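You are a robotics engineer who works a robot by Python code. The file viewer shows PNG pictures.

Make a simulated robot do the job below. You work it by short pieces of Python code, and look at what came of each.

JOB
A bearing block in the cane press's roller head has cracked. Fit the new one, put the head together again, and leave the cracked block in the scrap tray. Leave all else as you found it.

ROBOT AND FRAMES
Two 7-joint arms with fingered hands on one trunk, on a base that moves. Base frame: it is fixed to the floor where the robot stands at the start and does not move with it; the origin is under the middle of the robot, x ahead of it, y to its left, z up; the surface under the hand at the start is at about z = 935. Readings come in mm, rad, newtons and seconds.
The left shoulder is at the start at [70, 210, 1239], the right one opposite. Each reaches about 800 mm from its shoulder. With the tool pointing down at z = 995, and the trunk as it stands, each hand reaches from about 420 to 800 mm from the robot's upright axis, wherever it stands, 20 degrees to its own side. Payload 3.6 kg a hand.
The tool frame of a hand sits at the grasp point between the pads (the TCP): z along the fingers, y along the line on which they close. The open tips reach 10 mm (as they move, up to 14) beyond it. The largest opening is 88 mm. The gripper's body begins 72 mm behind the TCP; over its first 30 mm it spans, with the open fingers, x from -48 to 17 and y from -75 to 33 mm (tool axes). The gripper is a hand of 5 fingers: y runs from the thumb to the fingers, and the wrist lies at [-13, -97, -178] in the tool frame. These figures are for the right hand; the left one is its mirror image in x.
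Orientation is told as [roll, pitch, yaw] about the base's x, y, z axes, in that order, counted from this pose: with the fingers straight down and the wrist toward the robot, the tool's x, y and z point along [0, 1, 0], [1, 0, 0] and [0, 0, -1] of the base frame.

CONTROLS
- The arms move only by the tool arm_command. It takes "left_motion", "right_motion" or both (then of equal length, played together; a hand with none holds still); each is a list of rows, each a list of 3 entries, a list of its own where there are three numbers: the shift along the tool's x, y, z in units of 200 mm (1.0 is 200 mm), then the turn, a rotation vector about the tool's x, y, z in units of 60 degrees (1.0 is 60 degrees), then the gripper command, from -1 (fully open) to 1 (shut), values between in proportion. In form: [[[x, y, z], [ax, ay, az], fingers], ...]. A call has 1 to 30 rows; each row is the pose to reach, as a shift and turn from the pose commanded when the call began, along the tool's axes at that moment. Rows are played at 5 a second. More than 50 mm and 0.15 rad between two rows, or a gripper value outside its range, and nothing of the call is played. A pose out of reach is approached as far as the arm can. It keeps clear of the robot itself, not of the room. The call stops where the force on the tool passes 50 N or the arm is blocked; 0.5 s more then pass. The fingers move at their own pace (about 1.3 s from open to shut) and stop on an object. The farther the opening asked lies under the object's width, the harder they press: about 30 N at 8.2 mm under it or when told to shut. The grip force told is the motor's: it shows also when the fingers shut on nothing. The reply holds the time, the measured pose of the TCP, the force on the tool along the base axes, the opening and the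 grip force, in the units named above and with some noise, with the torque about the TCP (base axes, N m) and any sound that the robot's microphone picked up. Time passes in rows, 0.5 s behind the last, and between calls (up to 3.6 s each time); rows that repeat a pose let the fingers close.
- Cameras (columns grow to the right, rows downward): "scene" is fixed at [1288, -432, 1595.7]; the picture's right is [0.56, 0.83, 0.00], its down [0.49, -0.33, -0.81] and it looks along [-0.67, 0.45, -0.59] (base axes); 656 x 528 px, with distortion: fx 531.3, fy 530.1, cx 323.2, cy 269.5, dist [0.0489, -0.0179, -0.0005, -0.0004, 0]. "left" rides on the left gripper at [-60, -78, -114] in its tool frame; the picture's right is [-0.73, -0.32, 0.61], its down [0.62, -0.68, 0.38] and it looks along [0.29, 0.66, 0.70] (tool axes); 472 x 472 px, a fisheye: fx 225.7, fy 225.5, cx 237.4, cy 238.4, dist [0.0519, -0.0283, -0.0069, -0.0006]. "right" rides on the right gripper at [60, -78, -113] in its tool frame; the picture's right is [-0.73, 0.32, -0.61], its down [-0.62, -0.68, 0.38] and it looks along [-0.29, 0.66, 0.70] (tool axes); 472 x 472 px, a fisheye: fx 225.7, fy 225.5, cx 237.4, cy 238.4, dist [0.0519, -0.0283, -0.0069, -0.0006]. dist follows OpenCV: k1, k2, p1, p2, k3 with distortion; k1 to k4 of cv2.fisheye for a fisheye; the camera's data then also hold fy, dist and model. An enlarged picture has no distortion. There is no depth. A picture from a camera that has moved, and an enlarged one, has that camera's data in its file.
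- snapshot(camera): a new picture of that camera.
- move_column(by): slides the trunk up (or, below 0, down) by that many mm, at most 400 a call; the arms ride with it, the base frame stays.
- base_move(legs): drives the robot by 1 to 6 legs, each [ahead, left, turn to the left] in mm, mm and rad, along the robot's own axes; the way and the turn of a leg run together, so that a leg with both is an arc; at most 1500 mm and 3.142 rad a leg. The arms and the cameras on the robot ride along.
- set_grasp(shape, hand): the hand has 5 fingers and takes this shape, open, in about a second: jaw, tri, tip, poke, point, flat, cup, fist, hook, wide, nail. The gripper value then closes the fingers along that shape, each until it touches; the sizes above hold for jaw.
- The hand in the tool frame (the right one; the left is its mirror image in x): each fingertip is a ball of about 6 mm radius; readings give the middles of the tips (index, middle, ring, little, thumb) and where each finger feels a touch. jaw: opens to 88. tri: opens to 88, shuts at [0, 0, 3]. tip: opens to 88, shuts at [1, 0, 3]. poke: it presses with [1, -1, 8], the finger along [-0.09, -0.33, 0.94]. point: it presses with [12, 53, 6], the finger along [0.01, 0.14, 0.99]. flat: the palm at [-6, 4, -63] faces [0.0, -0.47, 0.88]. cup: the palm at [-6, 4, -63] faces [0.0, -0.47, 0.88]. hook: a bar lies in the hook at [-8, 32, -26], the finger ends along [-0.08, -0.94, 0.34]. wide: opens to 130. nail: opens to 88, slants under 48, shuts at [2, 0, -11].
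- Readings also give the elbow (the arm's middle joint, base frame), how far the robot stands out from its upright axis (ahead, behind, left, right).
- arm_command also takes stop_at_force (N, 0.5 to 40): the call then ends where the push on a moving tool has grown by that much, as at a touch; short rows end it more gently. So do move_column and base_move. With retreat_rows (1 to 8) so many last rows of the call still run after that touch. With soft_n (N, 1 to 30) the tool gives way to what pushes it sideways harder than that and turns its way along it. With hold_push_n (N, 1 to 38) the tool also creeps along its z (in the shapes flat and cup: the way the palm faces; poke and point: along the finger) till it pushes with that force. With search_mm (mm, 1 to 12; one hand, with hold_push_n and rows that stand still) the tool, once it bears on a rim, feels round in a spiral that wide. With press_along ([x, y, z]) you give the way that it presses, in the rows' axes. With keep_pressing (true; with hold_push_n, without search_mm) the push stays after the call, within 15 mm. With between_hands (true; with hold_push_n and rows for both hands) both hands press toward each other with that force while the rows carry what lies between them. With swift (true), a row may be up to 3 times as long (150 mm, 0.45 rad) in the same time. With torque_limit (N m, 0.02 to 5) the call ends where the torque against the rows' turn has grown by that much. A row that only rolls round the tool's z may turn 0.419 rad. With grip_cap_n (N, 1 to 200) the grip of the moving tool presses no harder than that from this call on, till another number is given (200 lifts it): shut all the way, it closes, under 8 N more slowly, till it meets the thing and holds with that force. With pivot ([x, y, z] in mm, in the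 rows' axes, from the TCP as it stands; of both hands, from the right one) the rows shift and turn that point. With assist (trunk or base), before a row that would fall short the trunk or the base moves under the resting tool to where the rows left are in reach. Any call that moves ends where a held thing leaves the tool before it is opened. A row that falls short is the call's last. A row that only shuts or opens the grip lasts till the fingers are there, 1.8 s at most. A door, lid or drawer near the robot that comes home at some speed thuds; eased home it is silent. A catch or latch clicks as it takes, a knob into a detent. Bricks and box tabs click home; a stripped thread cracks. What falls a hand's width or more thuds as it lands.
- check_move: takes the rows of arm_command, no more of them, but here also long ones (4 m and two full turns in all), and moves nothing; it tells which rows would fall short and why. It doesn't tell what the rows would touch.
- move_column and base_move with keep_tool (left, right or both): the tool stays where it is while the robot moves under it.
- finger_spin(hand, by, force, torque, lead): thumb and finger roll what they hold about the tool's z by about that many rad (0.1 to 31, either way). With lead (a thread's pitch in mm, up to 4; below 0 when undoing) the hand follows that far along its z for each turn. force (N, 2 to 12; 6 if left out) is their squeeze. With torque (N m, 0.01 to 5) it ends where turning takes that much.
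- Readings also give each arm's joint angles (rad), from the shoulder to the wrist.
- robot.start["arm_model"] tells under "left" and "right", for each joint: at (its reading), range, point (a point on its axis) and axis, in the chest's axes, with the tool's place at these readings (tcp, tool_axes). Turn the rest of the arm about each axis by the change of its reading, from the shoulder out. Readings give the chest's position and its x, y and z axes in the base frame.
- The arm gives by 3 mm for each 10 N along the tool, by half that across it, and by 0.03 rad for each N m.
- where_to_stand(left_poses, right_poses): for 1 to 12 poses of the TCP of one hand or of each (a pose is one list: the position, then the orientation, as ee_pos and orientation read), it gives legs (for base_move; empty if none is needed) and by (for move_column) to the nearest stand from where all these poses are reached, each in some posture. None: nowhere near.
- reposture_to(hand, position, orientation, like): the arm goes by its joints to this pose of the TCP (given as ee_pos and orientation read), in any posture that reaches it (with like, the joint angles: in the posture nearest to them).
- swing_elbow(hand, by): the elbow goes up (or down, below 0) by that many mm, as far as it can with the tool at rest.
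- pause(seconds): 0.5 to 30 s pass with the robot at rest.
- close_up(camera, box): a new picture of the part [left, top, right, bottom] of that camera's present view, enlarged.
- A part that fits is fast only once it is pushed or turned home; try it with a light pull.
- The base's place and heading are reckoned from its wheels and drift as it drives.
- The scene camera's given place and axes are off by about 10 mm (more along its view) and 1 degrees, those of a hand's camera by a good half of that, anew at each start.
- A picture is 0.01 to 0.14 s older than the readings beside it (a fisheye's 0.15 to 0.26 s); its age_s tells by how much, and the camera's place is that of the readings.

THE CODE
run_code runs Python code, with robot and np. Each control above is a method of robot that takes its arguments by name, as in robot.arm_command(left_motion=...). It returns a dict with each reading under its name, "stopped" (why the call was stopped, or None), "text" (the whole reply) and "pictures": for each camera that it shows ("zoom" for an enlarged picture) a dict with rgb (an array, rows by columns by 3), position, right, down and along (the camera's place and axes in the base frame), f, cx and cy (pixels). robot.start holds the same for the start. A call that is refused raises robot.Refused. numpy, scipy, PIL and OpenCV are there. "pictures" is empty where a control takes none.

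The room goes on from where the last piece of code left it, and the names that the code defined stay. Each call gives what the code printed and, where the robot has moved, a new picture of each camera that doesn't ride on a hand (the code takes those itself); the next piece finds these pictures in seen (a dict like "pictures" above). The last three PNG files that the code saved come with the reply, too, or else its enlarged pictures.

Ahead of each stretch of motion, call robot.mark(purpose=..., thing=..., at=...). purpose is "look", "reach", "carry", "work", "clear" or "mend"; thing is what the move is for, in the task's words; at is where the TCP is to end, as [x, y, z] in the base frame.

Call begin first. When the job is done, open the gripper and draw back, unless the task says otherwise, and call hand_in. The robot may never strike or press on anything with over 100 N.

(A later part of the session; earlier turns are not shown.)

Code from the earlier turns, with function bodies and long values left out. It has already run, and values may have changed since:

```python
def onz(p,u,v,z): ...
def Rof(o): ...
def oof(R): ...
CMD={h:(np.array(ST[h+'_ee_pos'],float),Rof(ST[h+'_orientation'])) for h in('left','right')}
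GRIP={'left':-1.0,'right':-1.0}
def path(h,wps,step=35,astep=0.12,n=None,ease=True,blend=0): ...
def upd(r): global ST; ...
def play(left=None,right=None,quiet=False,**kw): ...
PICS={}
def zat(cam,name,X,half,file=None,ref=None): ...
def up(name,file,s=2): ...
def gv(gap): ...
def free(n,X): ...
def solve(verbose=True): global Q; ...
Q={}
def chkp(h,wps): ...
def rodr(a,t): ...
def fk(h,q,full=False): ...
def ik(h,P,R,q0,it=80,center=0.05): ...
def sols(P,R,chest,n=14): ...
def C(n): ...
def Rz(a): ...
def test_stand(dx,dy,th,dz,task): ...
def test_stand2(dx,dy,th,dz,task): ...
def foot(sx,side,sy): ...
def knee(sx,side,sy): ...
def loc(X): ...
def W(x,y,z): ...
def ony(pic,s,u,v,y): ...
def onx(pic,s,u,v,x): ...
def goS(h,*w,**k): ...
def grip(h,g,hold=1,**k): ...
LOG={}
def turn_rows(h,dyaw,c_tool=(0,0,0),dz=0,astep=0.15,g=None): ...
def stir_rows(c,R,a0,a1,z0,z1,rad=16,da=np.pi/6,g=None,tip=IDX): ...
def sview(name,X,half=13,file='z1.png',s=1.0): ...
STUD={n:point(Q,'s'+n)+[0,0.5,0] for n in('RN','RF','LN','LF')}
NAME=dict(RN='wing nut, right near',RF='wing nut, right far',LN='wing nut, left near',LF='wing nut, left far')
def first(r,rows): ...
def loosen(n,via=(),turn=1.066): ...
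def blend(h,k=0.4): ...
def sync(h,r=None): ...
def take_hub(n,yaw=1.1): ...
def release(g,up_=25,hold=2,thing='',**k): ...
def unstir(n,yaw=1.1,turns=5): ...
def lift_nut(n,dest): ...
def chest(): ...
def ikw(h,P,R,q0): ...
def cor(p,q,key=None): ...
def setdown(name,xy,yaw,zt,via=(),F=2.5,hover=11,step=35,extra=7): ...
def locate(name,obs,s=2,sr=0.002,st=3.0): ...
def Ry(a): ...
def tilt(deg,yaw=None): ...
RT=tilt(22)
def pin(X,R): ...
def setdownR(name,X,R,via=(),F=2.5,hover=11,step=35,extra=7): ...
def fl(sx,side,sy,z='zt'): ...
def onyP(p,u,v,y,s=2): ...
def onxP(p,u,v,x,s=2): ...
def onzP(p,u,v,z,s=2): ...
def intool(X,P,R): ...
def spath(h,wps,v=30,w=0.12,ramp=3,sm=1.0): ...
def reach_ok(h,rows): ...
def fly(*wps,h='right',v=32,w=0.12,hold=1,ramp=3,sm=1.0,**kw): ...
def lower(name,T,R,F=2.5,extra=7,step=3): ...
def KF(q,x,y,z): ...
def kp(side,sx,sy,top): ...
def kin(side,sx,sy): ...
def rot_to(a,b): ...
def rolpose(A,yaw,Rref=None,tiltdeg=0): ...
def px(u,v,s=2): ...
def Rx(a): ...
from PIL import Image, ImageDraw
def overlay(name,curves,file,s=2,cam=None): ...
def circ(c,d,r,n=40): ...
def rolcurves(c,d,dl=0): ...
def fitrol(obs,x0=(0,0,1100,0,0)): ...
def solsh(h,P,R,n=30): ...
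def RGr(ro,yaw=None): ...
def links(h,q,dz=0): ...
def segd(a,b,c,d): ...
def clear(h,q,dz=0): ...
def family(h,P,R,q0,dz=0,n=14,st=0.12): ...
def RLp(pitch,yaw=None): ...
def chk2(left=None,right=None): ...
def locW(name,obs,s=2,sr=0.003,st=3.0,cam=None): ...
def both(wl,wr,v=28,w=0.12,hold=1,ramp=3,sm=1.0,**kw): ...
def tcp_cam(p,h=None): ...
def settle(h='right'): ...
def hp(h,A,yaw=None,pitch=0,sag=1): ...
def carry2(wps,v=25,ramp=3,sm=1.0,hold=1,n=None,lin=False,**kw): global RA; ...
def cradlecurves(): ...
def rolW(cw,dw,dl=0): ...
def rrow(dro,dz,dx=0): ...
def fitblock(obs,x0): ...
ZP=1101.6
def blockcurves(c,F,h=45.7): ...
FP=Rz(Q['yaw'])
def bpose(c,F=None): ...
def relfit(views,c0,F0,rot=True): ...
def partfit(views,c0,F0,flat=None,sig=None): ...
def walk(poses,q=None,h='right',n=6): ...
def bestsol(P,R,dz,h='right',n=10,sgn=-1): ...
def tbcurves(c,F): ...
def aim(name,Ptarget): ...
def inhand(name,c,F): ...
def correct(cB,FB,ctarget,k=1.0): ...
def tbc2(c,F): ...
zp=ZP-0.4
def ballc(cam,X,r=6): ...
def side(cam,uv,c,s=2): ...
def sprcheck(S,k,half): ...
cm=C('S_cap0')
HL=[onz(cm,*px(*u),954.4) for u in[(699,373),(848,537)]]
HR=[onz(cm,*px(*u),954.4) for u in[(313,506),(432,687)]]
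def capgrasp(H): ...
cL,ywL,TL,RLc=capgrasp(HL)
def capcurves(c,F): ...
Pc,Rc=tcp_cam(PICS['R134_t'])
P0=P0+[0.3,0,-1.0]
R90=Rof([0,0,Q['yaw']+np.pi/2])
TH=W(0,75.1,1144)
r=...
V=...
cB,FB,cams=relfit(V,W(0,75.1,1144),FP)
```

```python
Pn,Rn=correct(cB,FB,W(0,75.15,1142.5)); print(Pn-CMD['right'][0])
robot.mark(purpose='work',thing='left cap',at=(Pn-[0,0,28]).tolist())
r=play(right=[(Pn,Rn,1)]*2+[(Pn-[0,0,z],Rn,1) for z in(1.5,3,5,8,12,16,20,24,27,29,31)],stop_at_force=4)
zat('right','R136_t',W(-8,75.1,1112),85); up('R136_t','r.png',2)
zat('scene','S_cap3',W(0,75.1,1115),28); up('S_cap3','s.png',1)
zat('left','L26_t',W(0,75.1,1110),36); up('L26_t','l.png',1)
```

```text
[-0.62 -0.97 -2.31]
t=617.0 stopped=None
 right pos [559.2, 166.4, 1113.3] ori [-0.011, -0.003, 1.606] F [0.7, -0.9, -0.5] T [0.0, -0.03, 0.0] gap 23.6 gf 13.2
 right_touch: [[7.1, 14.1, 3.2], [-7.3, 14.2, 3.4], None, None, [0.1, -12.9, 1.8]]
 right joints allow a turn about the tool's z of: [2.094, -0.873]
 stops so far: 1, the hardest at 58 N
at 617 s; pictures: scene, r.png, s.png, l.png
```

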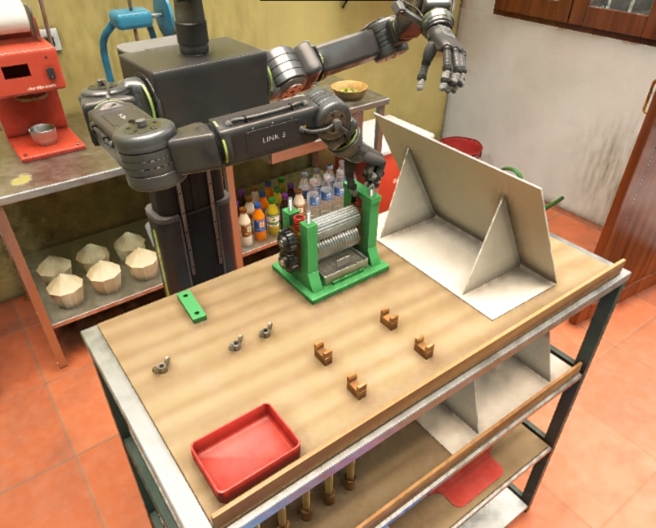

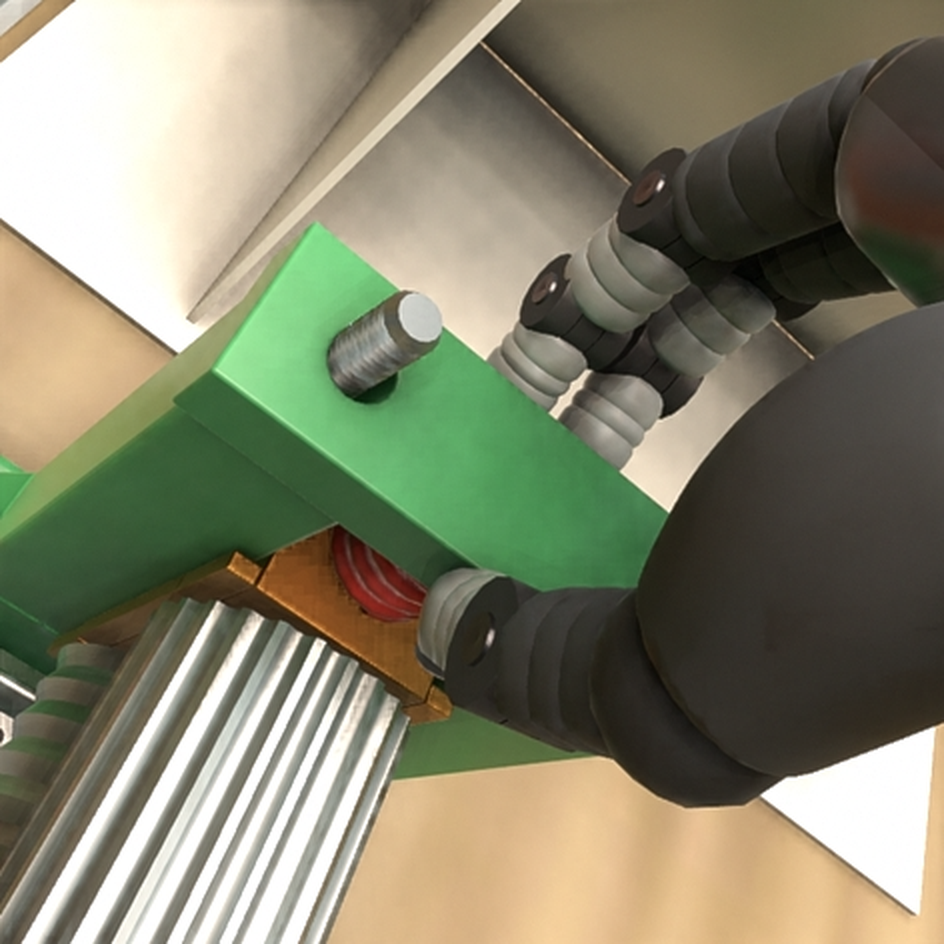

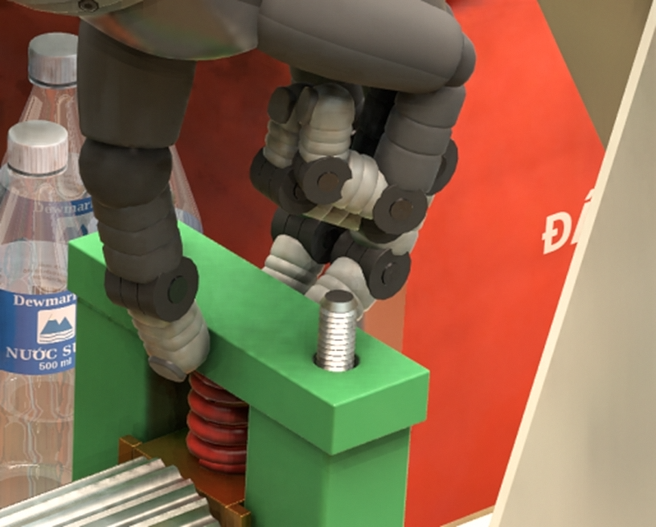

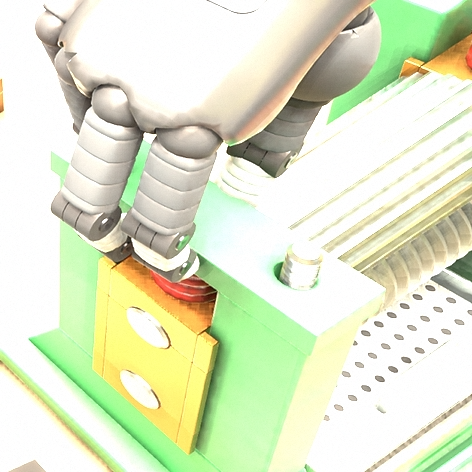

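```python
cRc,ywR,TR_,RRc=capgrasp(HR); TR_=TR_+[0.3,0,-0.7]
P0,R0c=CMD['right']; P0=P0+[0,0,0.8]
robot.mark(purpose='clear',thing='left cap',at=(P0+[0,0,40]).tolist())
play(right=[(P0,R0c,gv(24)),(P0,R0c,gv(31)),(P0+[0,0,1],R0c,gv(36))],grip_cap_n=13,quiet=True)
robot.mark(purpose='reach',thing='right cap',at=TR_.tolist())
r=fly((P0+[0,0,48],R0c,gv(38)),(np.array([550,10,1165.]),R0c),(np.array([525,-130,1100.]),RRc),(TR_+[0,0,45],RRc),(TR_,RRc,gv(37)),v=32,hold=2)
zat('right','R137_t',cRc+[0,0,-3],90)
Pc,Rc=tcp_cam(PICS['R137_t']); print(Pc,TR_,r['right_fingertips'])
overlay('R137_t',capcurves(cRc,Rz(ywR)),'r.png',1)
zat('scene','S_cap4',cRc,28); overlay('S_cap4',capcurves(cRc,Rz(ywR))+[ballc(C('S_cap4'),TR_+RRc@np.array(t)) for t in([7.5,24.7,2.7],[-7,24.7,2.7],[0,-24.7,2.2])],'s.png',1)
zat('scene','S_cap5',W(0,75.1,1100),28); up('S_cap5','l.png',1)
```

```text
t=623.2 stopped=None
 right pos [514.9, -201.4, 952.6] ori [-0.006, -0.001, 1.533] F [0.7, 0.4, 5.2] T [-0.06, 0.05, -0.05] gap 38.2 gf 0.0
 left_mean force: [0.19, 0.09, 0.27]
 right_mean force: [0.12, 0.08, 3.81]
 right_touch: [[11.2, 25.2, 9.9], [-9.2, 22.8, 9.7], None, None, [3.5, -28.6, 9.6]]
 right joints allow a turn about the tool's z of: [1.396, -2.793]
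 stops so far: 1, the hardest at 58 N
[ 514.97 -201.41  952.57] [ 516.04 -200.36  953.6 ] [[7.0, 24.2, 3.1], [-7.1, 24.6, 2.9], [-20.8, -5.1, -47.3], [-30.3, -7.6, -50.9], [0.2, -25.2, 2.2]]
at 623 s; pictures: scene, r.png, s.png, l.png
```

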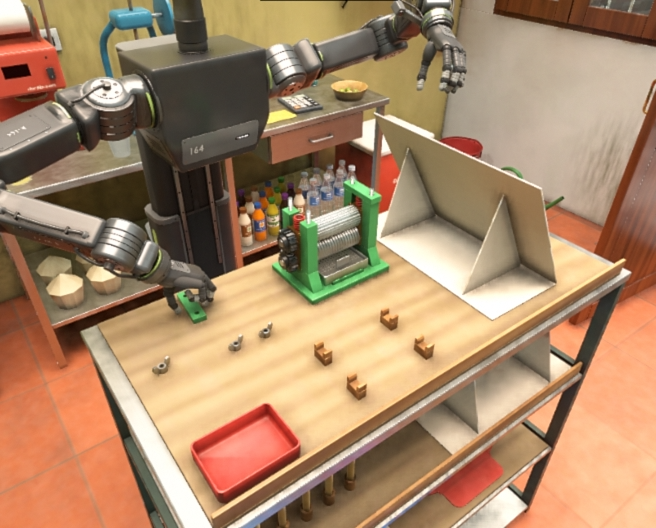

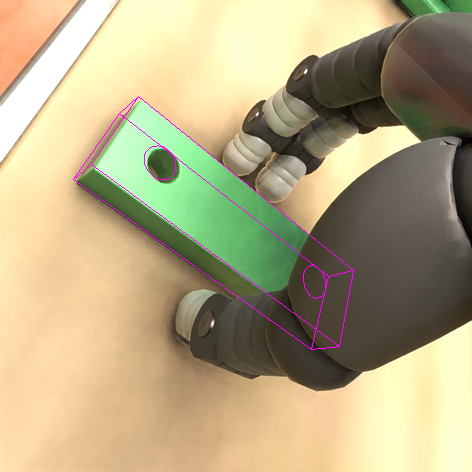

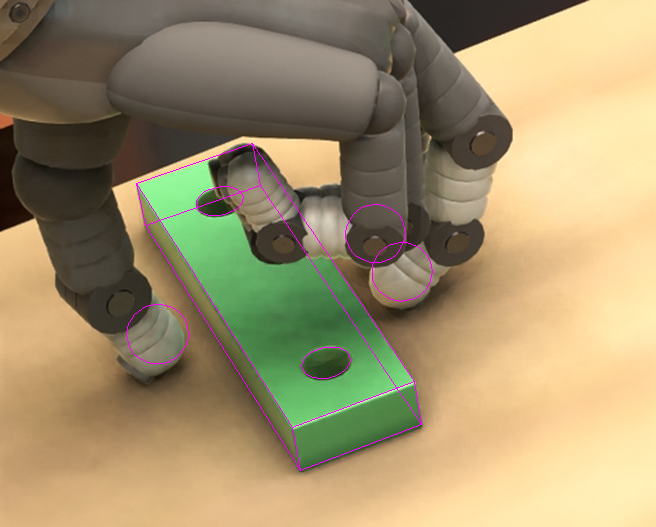

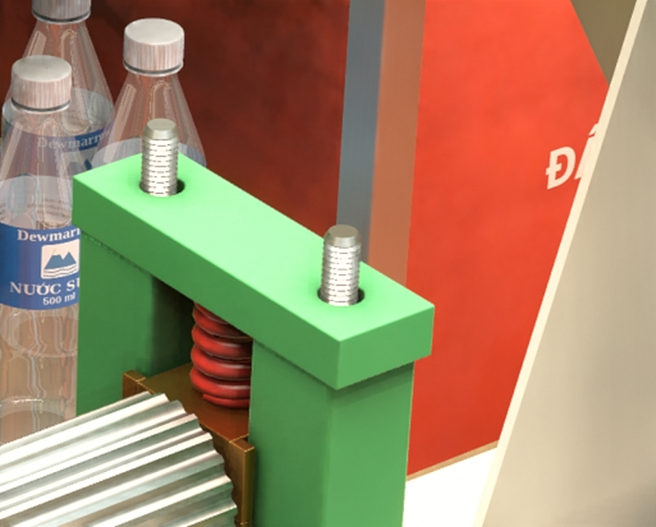

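```python
P0,R0c=CMD['right']; P0=P0+[0.5,0.4,2.4]
r=play(right=[(P0,RRc,gv(35)),(P0,RRc,gv(30)),(P0,RRc,gv(24)),(P0,RRc,1),(P0,RRc,1)],grip_cap_n=13); print(r['right_fingertips'])
assert 17<r['right_finger_gap']<26 and sum(t is not None for t in r['right_touch'])==3
TH=W(-0.3,-75.6,1144)
robot.mark(purpose='carry',thing='right cap',at=W(0,-75.1,1114).tolist())
r=fly((P0+[0,0,45],RRc),(np.array([538,-125,1115.]),R90),(TH+[-4,-50,22],R90),(TH+[0,-10,16],R90),(TH,R90),v=30,hold=2,grip_cap_n=13)
zat('right','R138_t',W(-8,-75.1,1132),85); up('R138_t','r.png',2)
zat('scene','S_cap6',W(0,-75.1,1124),30); up('S_cap6','s.png',2)
zat('left','L27_t',W(0,-75.1,1124),28); up('L27_t','l.png',2)
```

```text
t=625.2 stopped=None
 right pos [514.3, -200.6, 955.4] ori [-0.006, -0.002, 1.533] F [0.0, -0.3, 0.4] T [0.01, -0.01, 0.0] gap 23.2 gf 13.8
 left_mean force: [0.2, 0.04, 0.07]
 right_mean force: [-0.06, 0.35, -0.19]
 right_touch: [[6.6, 13.8, 3.5], [-6.3, 14.3, 2.9], None, None, [0.7, -11.7, 1.8]]
 right joints allow a turn about the tool's z of: [1.396, -2.793]
 stops so far: 1, the hardest at 58 N
[[7.9, 18.4, 2.8], [-7.1, 18.1, 2.7], [-21.1, -3.8, -55.5], [-31.0, -4.7, -58.7], [0.4, -16.5, 2.4]]
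t=628.7 stopped=None
 right pos [566.2, 17.4, 1146.0] ori [-0.001, 0.001, 1.604] F [0.4, -0.5, -1.4] T [0.04, 0.02, -0.02] gap 22.8 gf 12.7
 left_mean force: [-0.48, -0.02, -0.12]
 right_mean force: [0.39, 0.38, -1.71]
 right_touch: [[8.2, 13.4, 3.0], [-7.8, 13.8, 2.5], None, None, [1.3, -12.1, 2.3]]
 right joints allow a turn about the tool's z of: [2.967, -0.873]
 stops so far: 1, the hardest at 58 N
at 629 s; pictures: scene, r.png, s.png, l.png
```

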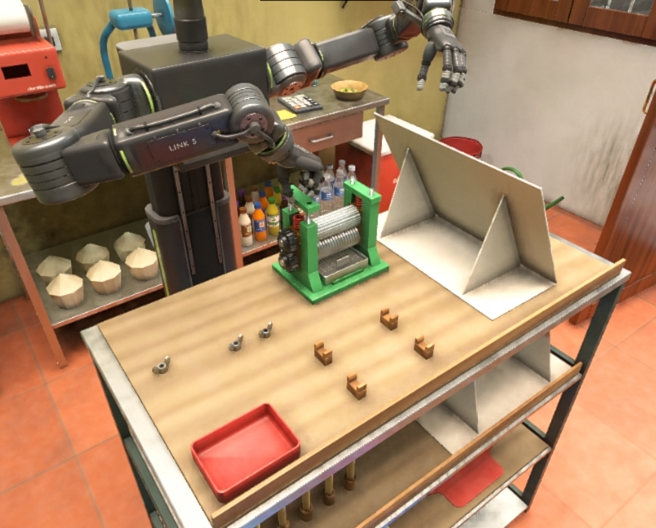

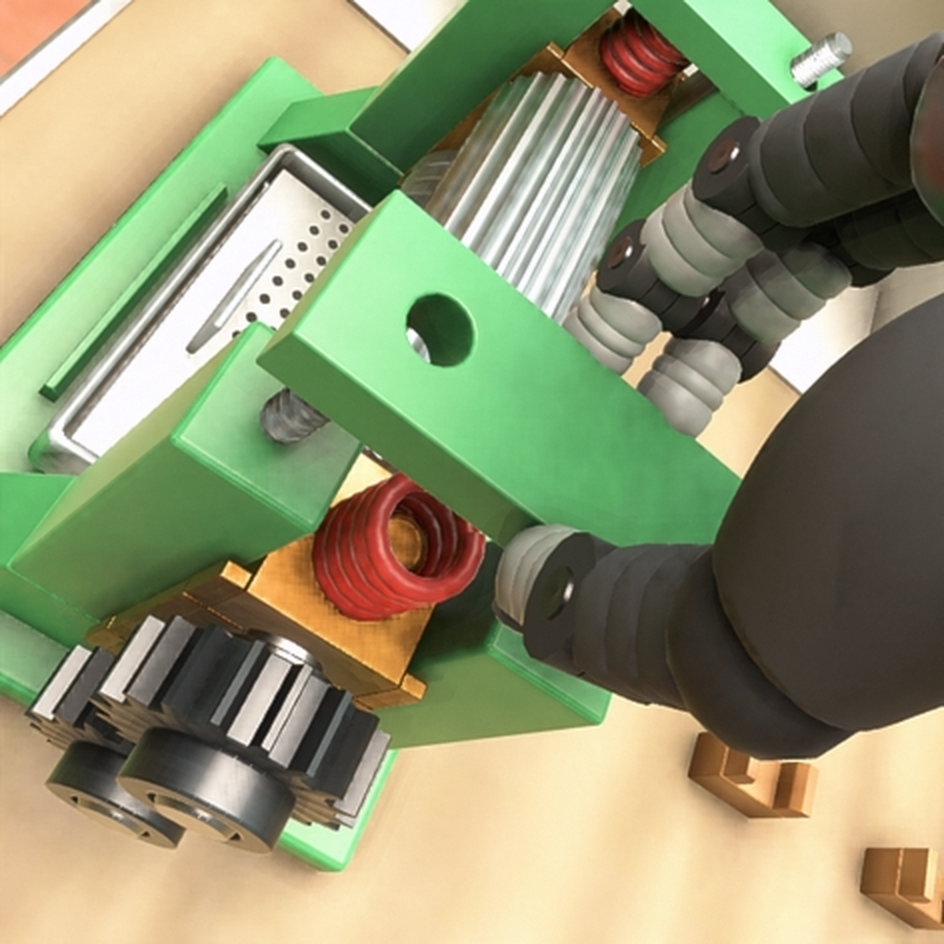

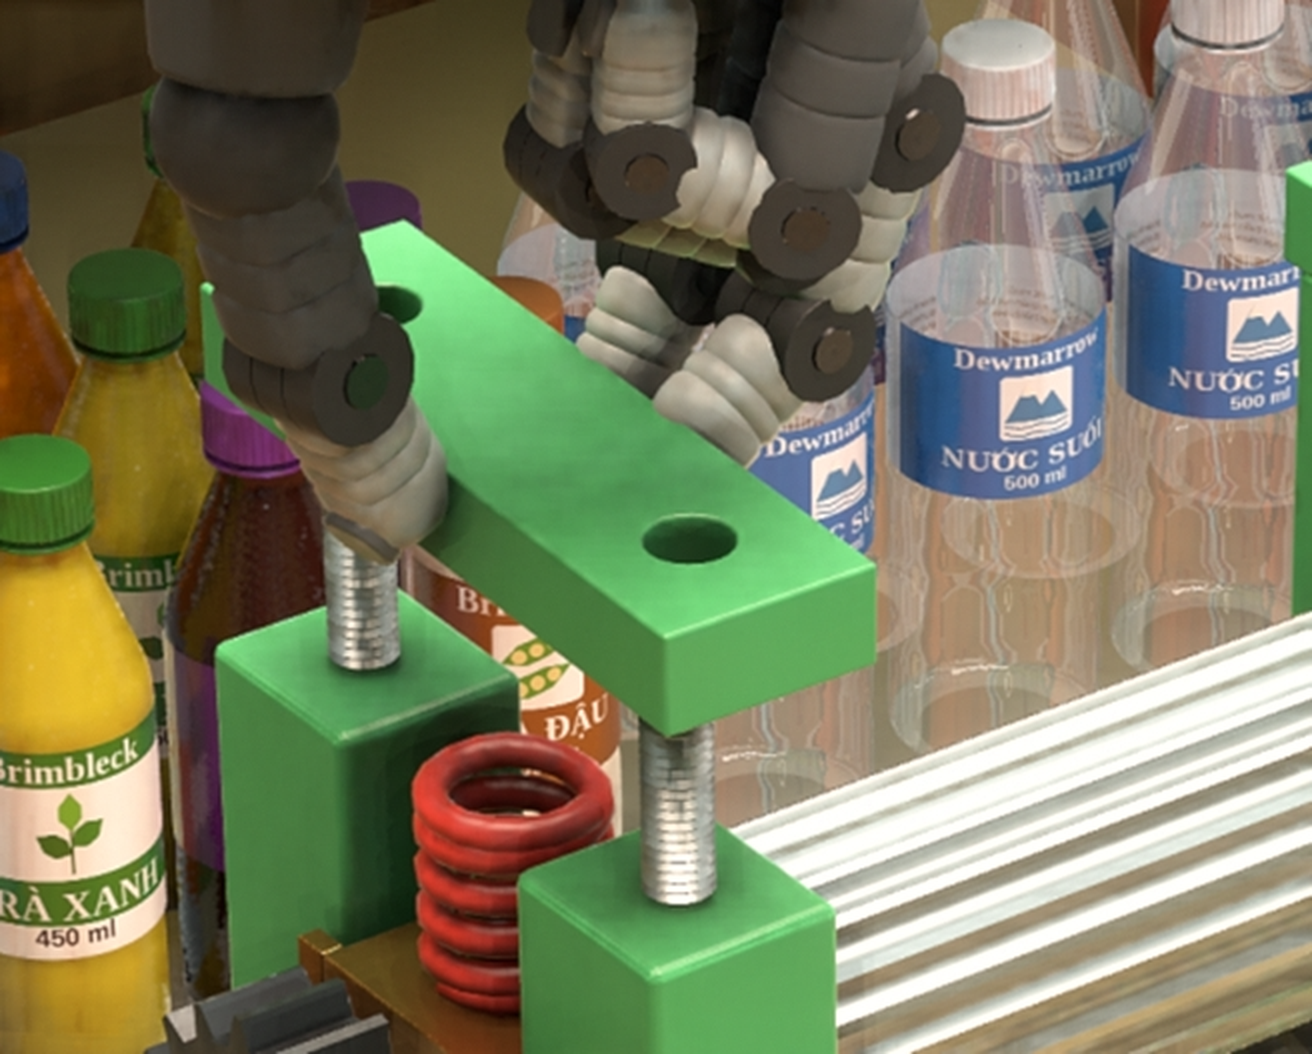

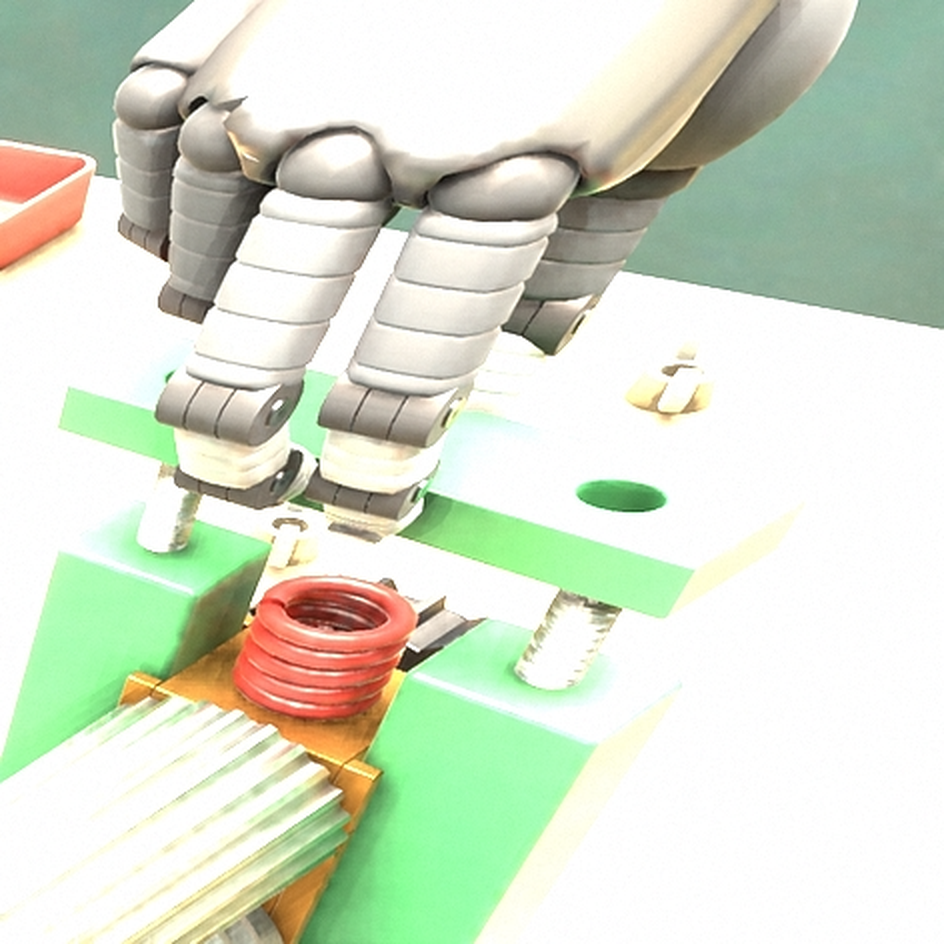

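```python
V=[(C('R138_t'),2,[((-42,-63.8,zp),(258,321)),((-42,-86.4,zp),(173,436)),((-16.6,-86.4,zp),(311,532)),((16.6,-86.4,zp),(490,644)),((42,-86.4,zp),(603,724))],
 [((-44.7,12.7,0),(396,188)),((-44.7,-12.7,0),(293,331)),((-44.7,-12.7,-11.4),(256,361)),((-30,0,0),(442,329))]),
(C('S_cap6'),2,[((-42,-86.4,zp),(216,648)),((-16.6,-86.4,zp),(339,738)),((-16.6,-63.8,zp),(517,679)),((16.6,-86.4,zp),(519,877)),((42,-86.4,zp),(655,976)),((42,-63.8,zp),(835,909))],
 [((-44.7,-12.7,0),(201,284)),((-44.7,12.7,0),(406,219)),((44.7,-12.7,0),(666,637)),((44.7,-12.7,-11.4),(669,735)),((44.7,12.7,0),(875,565)),((44.7,12.7,-11.4),(875,661)),((30,0,0),(690,538))]),
(C('L27_t'),2,[((-42,-63.8,zp),(591,742)),((-42,-86.4,zp),(683,683)),((-16.6,-63.8,zp),(410,671)),((16.6,-63.8,zp),(192,595)),((42,-63.8,zp),(60,549)),((16.6,-86.4,zp),(268,543))],
 [((-44.7,12.7,0),(694,570)),((-44.7,12.7,-11.4),(665,618)),((-30,0,0),(621,496)),((44.7,12.7,0),(68,386)),((44.7,12.7,-11.4),(59,427))])]
cB,FB,cams=relfit(V,W(0,-75.1,1144),FP)
print([loc(cB+FB@[x,0,-11.4]) for x in(-30,30)])
assert np.abs(loc(cB)-[0,-75.1,1144.5]).max()<3
Pn,Rn=correct(cB,FB,W(0,-75.1,1142.5)); print(Pn-CMD['right'][0])
robot.mark(purpose='work',thing='right cap',at=(Pn-[0,0,28]).tolist())
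r=play(right=[(Pn,Rn,1)]*2+[(Pn-[0,0,z],Rn,1) for z in(1.5,3,5,8,12,16,20,24,27,29,30.5)],stop_at_force=4)
zat('right','R139_t',W(-8,-75.1,1112),85); up('R139_t','r.png',1)
zat('scene','S_cap7',W(0,-75.1,1112),28); up('S_cap7','s.png',1)
zat('scene','S_n0',np.array([655,-200,950.]),75); up('S_n0','l.png',2)
```

```text
part [   2.38  -74.03 1144.54] rot [ 0.34  0.46 -1.26] rms 1.01 cam shifts [array([ 0.1, -0.6, -0.3]), array([-0.6,  0.2, -1. ]), array([-0.2, -0.3,  0.2])]
[array([ -27.7,  -73.3, 1133.4]), array([  32.3,  -74.6, 1132.9])]
[-2.3  -1.21 -2.05]
t=632.1 stopped=stopped in row 13 (right hand): the force on the tool changed by as much as was asked; the commanded pose now lies on the row's line, as far along as the tool got
 right pos [562.7, 15.5, 1114.1] ori [-0.008, 0.008, 1.628] F [1.4, 0.5, -0.3] T [-0.01, 0.01, -0.01] gap 22.8 gf 12.7
 right_touch: [[8.6, 14.3, 2.8], [-7.6, 14.2, 2.6], None, None, [0.5, -11.6, 1.6]]
 right joints allow a turn about the tool's z of: [2.967, -1.047]
 stops so far: 1, the hardest at 58 N
 stopped in row 13 (right hand): the force on the tool changed by as much as was asked; the commanded pose now lies on the row's line, as far along as the tool got
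at 632 s; pictures: scene, r.png, s.png, l.png
```

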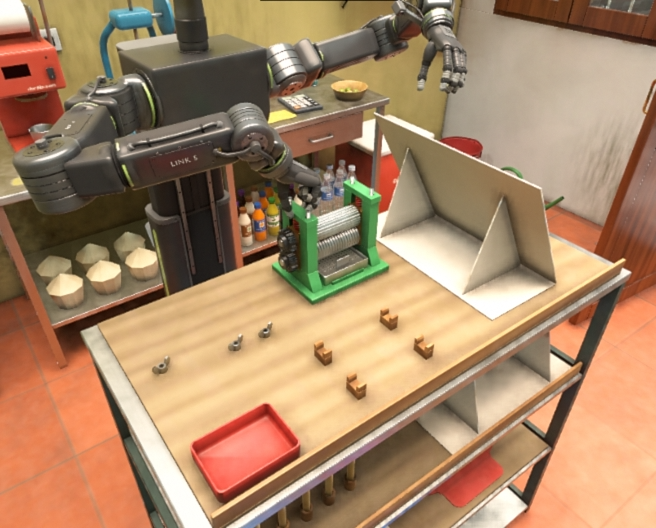

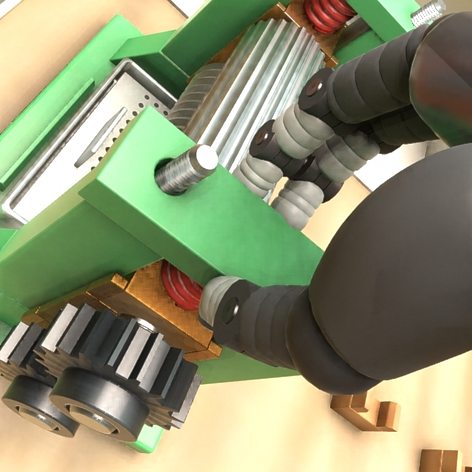

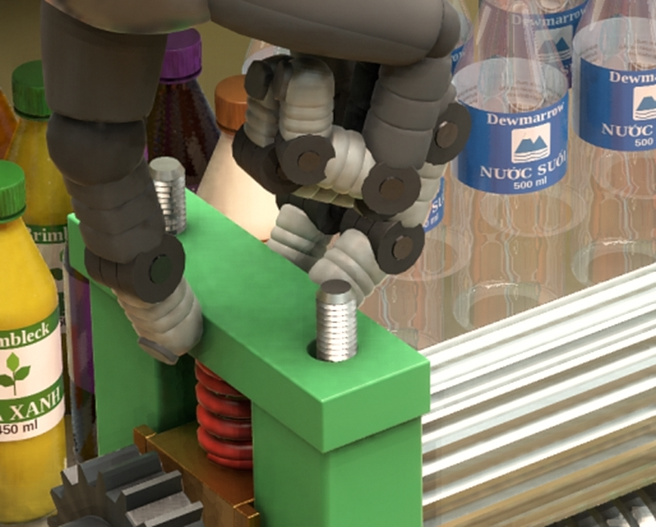

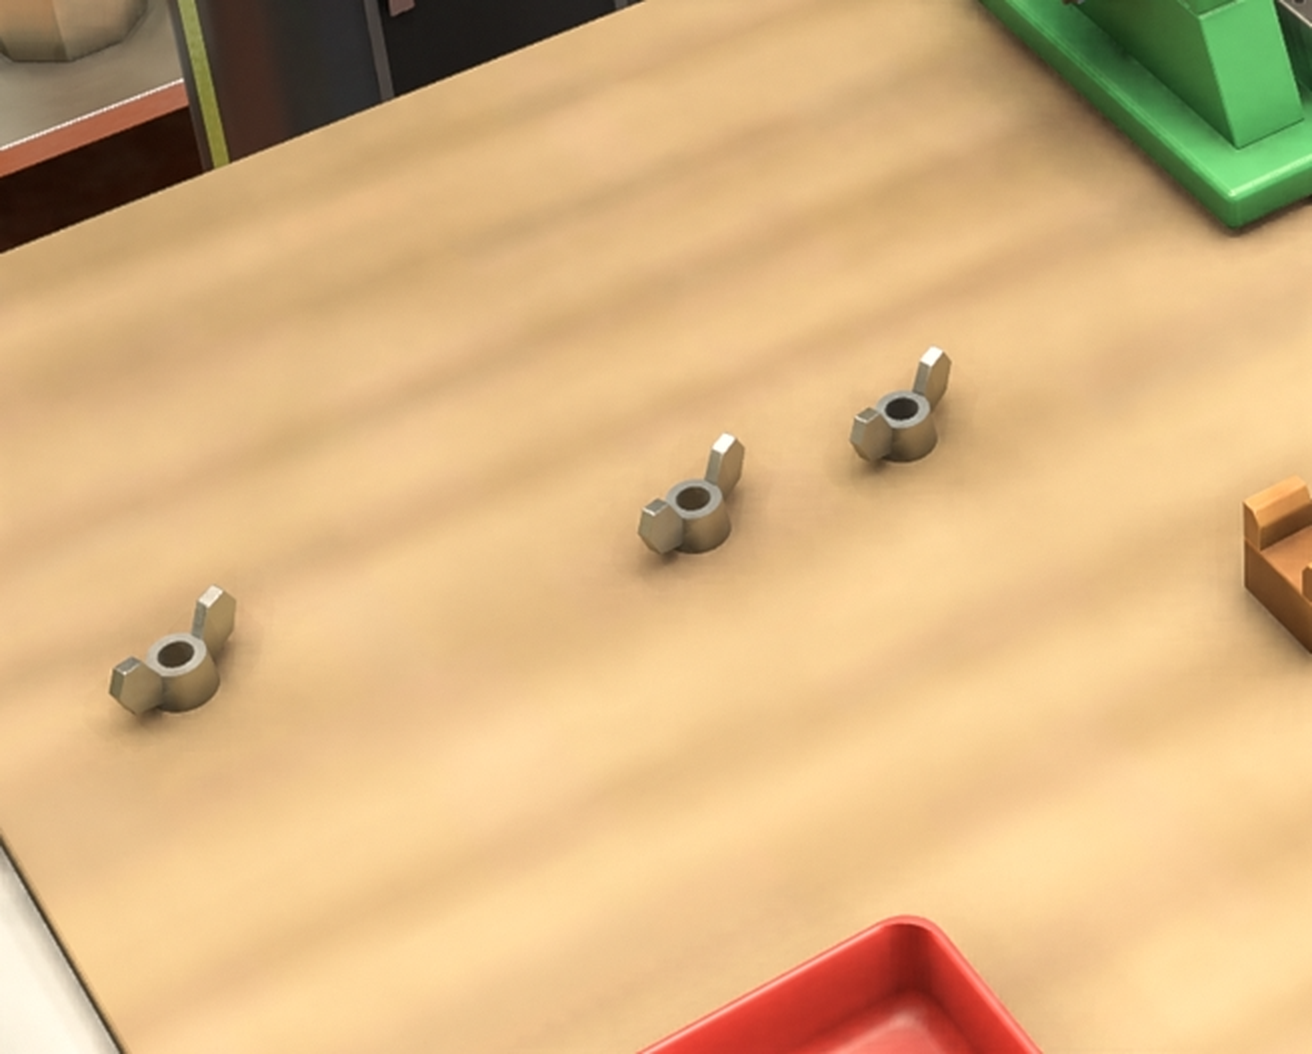

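```python
print(STUD,NAME)
for k,v in LOG.items(): print(k,np.round(v['meas'][0],1),oof(v['meas'][1]),np.round(v['cmd'][0],1),v['touch'])
print([k for k in PICS][:120])
for i,(nm,p) in enumerate((('A',(658.5,-118.2)),('B',(658.6,-177.5)),('C',(636.9,-303.7)))):
    zat('scene','S_n'+nm,np.r_[p,951.],12)
im=Image.new('RGB',(656*2,528*2))
for i,nm in enumerate('ABC'): im.paste(Image.fromarray(PICS['S_n'+nm]['rgb']),(656*(i%2),528*(i//2)))
im.save('s.png')
```

```text
{'RN': array([ 535.19,   15.73, 1129.41]), 'RF': array([ 595.24,   17.84, 1129.41]), 'LN': array([ 529.92,  165.86, 1129.41]), 'LF': array([ 589.97,  167.97, 1129.41])} {'RN': 'wing nut, right near', 'RF': 'wing nut, right far', 'LN': 'wing nut, left near', 'LF': 'wing nut, left far'}
Traceback (most recent call last):
  File "code227", line 3, in <module>
    for k,v in LOG.items(): print(k,np.round(v['meas'][0],1),oof(v['meas'][1]),np.round(v['cmd'][0],1),v['touch'])
                                             ~^^^^^^^^
TypeError: tuple indices must be integers or slices, not str
at 632 s; pictures: none, as the robot has not moved
```

```python
print(LOG)
print([k for k in PICS][:120])
for i,(nm,p) in enumerate((('A',(658.5,-118.2)),('B',(658.6,-177.5)),('C',(636.9,-303.7)))):
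    zat('scene','S_n'+nm,np.r_[p,951.],12)
im=Image.new('RGB',(656*2,528*2))
for i,nm in enumerate('ABC'): im.paste(Image.fromarray(PICS['S_n'+nm]['rgb']),(656*(i%2),528*(i//2)))
im.save('s.png')
```

```text
{'nutRN': ((array([ 536. ,   -0.3, 1130.8]), array([[-0.03,  1.  , -0.  ],
       [ 1.  ,  0.03,  0.  ],
       [ 0.  , -0.  , -1.  ]])), (array([ 536. ,    1.5, 1131.5]), array([[-0.03,  1.  , -0.  ],
       [ 1.  ,  0.03, -0.  ],
       [-0.  ,  0.  , -1.  ]])), [[1.1, 3.3, 3.6], [-6.4, -2.7, -46.0], [-21.4, -5.8, -50.5], [-29.9, -6.3, -55.2], [0.2, -6.7, 1.7]], [2.498, 0.354, -2.201, 2.271, -1.695, 1.033, -1.222]), 'RF': {'meas': (array([ 596.1,   16.8, 1128.3]), array([[-0.89,  0.45,  0.  ],
       [ 0.45,  0.89,  0.  ],
       [-0.  ,  0.  , -1.  ]])), 'cmd': (array([ 595.78,   17.56, 1128.52]), array([[-0.89,  0.45,  0.  ],
       [ 0.45,  0.89,  0.  ],
       [ 0.  ,  0.  , -1.  ]])), 'touch': [[2.0, 8.1, 3.7], None, None, None, [1.1, -7.5, 3.1]]}, 'LF': {'meas': (array([ 589.9,  167.7, 1130.2]), array([[-0.89,  0.46,  0.  ],
       [ 0.46,  0.89,  0.  ],
       [-0.  ,  0.  , -1.  ]])), 'cmd': (array([ 590.5 ,  167.7 , 1128.52]), array([[-0.89,  0.45,  0.  ],
       [ 0.45,  0.89,  0.  ],
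       [ 0.  ,  0.  , -1.  ]])), 'touch': [[1.2, 7.0, 3.9], None, None, None, [0.9, -8.1, 3.1]]}, 'LN': {'meas': (array([ 529.4,  165.4, 1129.4]), array([[-0.89,  0.46, -0.  ],
       [ 0.46,  0.89,  0.  ],
       [ 0.  , -0.  , -1.  ]])), 'cmd': (array([ 530.46,  165.59, 1128.52]), array([[-0.89,  0.45,  0.  ],
       [ 0.45,  0.89,  0.  ],
       [ 0.  ,  0.  , -1.  ]])), 'touch': [[0.8, 8.0, 3.0], None, None, None, [1.4, -7.1, 2.3]]}, 'capR': {'meas': (array([ 564.1,   17. , 1109.4]), array([[-1.  , -0.03, -0.  ],
       [-0.03,  1.  , -0.  ],
       [ 0.  , -0.  , -1.  ]])), 'cmd': (array([ 566.02,   16.8 , 1111.76]), array([[-1.  , -0.03, -0.  ],
       [-0.03,  1.  , -0.  ],
       [ 0.  ,  0.  , -1.  ]])), 'touch': [[7.1, 12.2, 2.8], [-8.4, 12.0, 3.0], None, None, [-0.1, -14.1, 1.2]]}, 'capL': {'meas': (array([ 559.5,  166.3, 1113.2]), array([[-1.  , -0.04,  0.  ],
       [-0.04,  1.  ,  0.  ],
       [-0.  ,  0.  , -1.  ]])), 'cmd': (array([ 560.49,  166.86, 1112.  ]), array([[-1.  , -0.03, -0.  ],
       [-0.03,  1.  ,  0.  ],
       [ 0.  ,  0.  , -1.  ]])), 'touch': [[6.7, 13.0, 3.1], [-8.6, 12.9, 3.8], None, None, [0.5, -12.5, 1.6]]}, 'sprR': {'meas': (array([ 563.2,   15.5, 1098.9]), array([[-0.93, -0.04,  0.38],
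       [-0.03,  1.  ,  0.01],
       [-0.38, -0.01, -0.93]])), 'cmd': (array([ 565.29,   16.57, 1098.51]), array([[-0.93, -0.03,  0.37],
       [-0.03,  1.  ,  0.01],
       [-0.37,  0.  , -0.93]])), 'touch': [[0.9, 10.9, 3.2], None, None, None, [0.6, -11.0, 2.3]]}, 'sprL': {'meas': (array([ 559.3,  167.9, 1098.5]), array([[-0.93, -0.04,  0.37],
       [-0.03,  1.  ,  0.01],
       [-0.37, -0.  , -0.93]])), 'cmd': (array([ 559.91,  167.08, 1098.51]), array([[-0.93, -0.03,  0.37],
       [-0.03,  1.  ,  0.01],
       [-0.37,  0.  , -0.93]])), 'touch': [[1.0, 10.5, 3.2], None, None, None, [1.3, -11.0, 2.6]]}, 'tbR': {'meas': (array([ 564.7,   18.2, 1088. ]), array([[-0.93, -0.04,  0.38],
       [-0.03,  1.  ,  0.02],
       [-0.38,  0.  , -0.93]])), 'cmd': (array([ 564.5,   17.6, 1089. ]), array([[-0.93, -0.04,  0.38],
       [-0.03,  1.  ,  0.02],
       [-0.38,  0.  , -0.93]])), 'touch': [[0.6, 5.3, 4.0], None, None, None, [0.6, -6.3, 2.0]]}, 'tbL': {'meas': (array([ 559.3,  167.6, 1087.4]), array([[-0.93, -0.03,  0.37],
       [-0.03,  1.  ,  0.01],
       [-0.37, -0.  , -0.93]])), 'cmd': (array([ 559.38,  167.6 , 1086.08]), array([[-0.93, -0.03,  0.37],
       [-0.03,  1.  ,  0.01],
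       [-0.37,  0.  , -0.93]])), 'touch': [[1.4, 6.9, 3.6], None, None, None, [1.2, -7.1, 2.2]]}, 'rol': {'meas': (array([ 564.8,   79.7, 1051. ]), array([[-0.04,  1.  , -0.  ],
       [ 1.  ,  0.04,  0.  ],
       [ 0.  , -0.  , -1.  ]])), 'cmd': (array([ 563.61,   79.92, 1052.  ]), array([[-0.04,  1.  , -0.  ],
       [ 1.  ,  0.04, -0.  ],
       [-0.  , -0.  , -1.  ]])), 'touch': [[10.5, 15.0, 2.2], [-8.2, 15.0, 2.2], [-23.1, 17.0, -0.8], [-34.4, 18.1, -10.4], [1.5, -23.6, -2.9]]}, 'K0': {'left': (array([ 562.85,  101.43, 1048.33]), array([[-0.04,  1.  ,  0.  ],
       [ 1.  ,  0.04,  0.  ],
       [ 0.  ,  0.  , -1.  ]])), 'right': (array([ 566.59,  -11.78, 1055.17]), array([[-0.03,  1.  , -0.02],
       [ 0.84,  0.03,  0.54],
       [ 0.54,  0.  , -0.84]]))}, 'K1': {'left': (array([764.9,  19.6, 955.1]), array([[-0.03,  0.99, -0.1 ],
       [ 1.  ,  0.03, -0.01],
       [-0.  , -0.1 , -0.99]])), 'right': (array([767.1, -93.8, 963.8]), array([[ 0.01,  0.99, -0.11],
       [ 0.92,  0.03,  0.38],
       [ 0.38, -0.1 , -0.92]]))}, 'K1cam': {'left': (array([765.4 ,  17.69, 955.4 ]), array([[-0.03,  0.99, -0.1 ],
       [ 1.  ,  0.03, -0.  ],
       [-0.  , -0.1 , -0.99]])), 'right': (array([768.74, -91.54, 964.04]), array([[ 0.01,  0.99, -0.11],
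       [ 0.92,  0.03,  0.38],
       [ 0.38, -0.1 , -0.92]]))}, 'crk': (array([ 556.55,  166.15, 1045.84]), array([[-0.34, -0.03,  0.94],
       [-0.01,  1.  ,  0.03],
       [-0.94,  0.  , -0.34]]))}
['L1_top', 'L1_new', 'L2', 'L2_face', 'S_capR', 'S_capL', 'L2_all', 'R0_capR', 'R0_capL', 'R0_new', 'R1', 'R1_capR', 'R1_capL', 'R1_tips', 'S_tips', 'R1_base', 'L2_base', 'R2', 'R2_capR', 'R2_capL', 'R3', 'R3_capR', 'R3_capL', 'S_low', 'R3_low', 'R4', 'R4_nut', 'S_nut', 'S_nut2', 'R5_nut', 'S_nut3', 'R6_nut', 'S_nut4', 'S_nut5', 'R7_nut', 'S_nut6', 'R8_nut', 'S_nut7', 'R9_nut', 'S_nut8', 'R10_nut', 'S_nut9', 'R11_nut', 'S_a', 'S_b', 'R12_nut', 'S_c', 'R13_nut', 'S_d', 'R14_nut', 'S_e', 'R15_nut', 'S_x', 'R16', 'S_y', 'R16_floor', 'L3_floor', 'L3', 'R17', 'S_f', 'R18_nut', 'R19_nut', 'S_g', 'R20_nut', 'R21_nut', 'R22_nut', 'R23_nut', 'R24_nutRF', 'R25_nut', 'R26_nut', 'R27_nut', 'R28_nutLF', 'R29_nut', 'R30_nut', 'R31_nut', 'R32_nutLN', 'R33', 'R33_cap', 'R33_capL', 'R34_cap', 'R35_cap', 'R36_capR', 'R37_cap', 'R38_cap', 'R39_cap', 'R40_capL', 'R41_sp', 'R41c_sp', 'R42_sp', 'R43_sp', 'R44_sp', 'R45_sprR', 'R46_sp', 'R47_sp', 'R48_sp', 'R49_sprL', 'R50_tb', 'R50c_tb', 'R51_tb', 'R52_tb', 'R53_tb', 'R54_tb', 'R55_tb', 'R56_tb', 'R57_tb', 'S_h', 'S_i', 'R60', 'R61_tb', 'R62_tb', 'R63_tb', 'R64_tb', 'R65_tb', 'R66_tbL', 'R67', 'R67_c1', 'R67_c3', 'S_c1', 'S_c3', 'R67_pR']
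at 632 s; pictures: s.png
```

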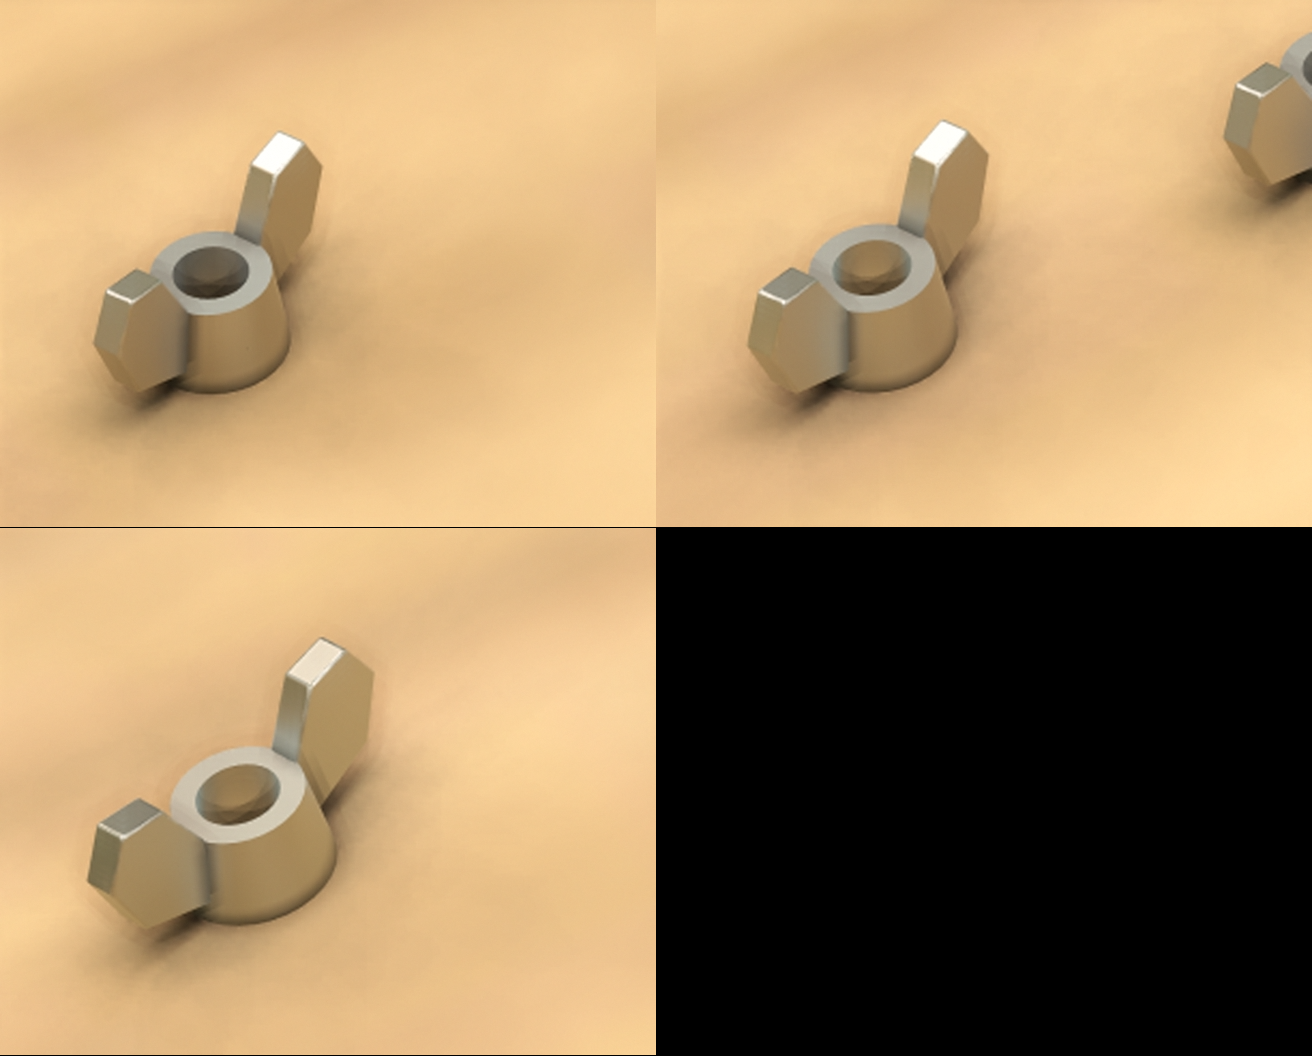

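```python
def sheet(names,file,cols=2,w=520):
    ims=[Image.fromarray(PICS[n]['rgb']) for n in names]; ims=[i.resize((w,int(w*i.height/i.width)),Image.BICUBIC) for i in ims]; h=max(i.height for i in ims)
    im=Image.new('RGB',(w*cols,h*((len(ims)+cols-1)//cols)))
    for k,i in enumerate(ims): im.paste(i,(w*(k%cols),h*(k//cols))); ImageDraw.Draw(im).text((w*(k%cols)+4,h*(k//cols)+4),names[k],fill=(255,0,255))
    im.save(file)
sheet(['R20_nut','R21_nut','R22_nut','R23_nut','R24_nutRF','R27_nut'],'r.png',3,470)
sheet(['S_capR','S_capL','S_f','S_g'],'s.png',2,656)
sheet(['L2_face','L2_all'],'l.png',2,700)
```

```text
at 632 s; pictures: r.png, s.png, l.png
```

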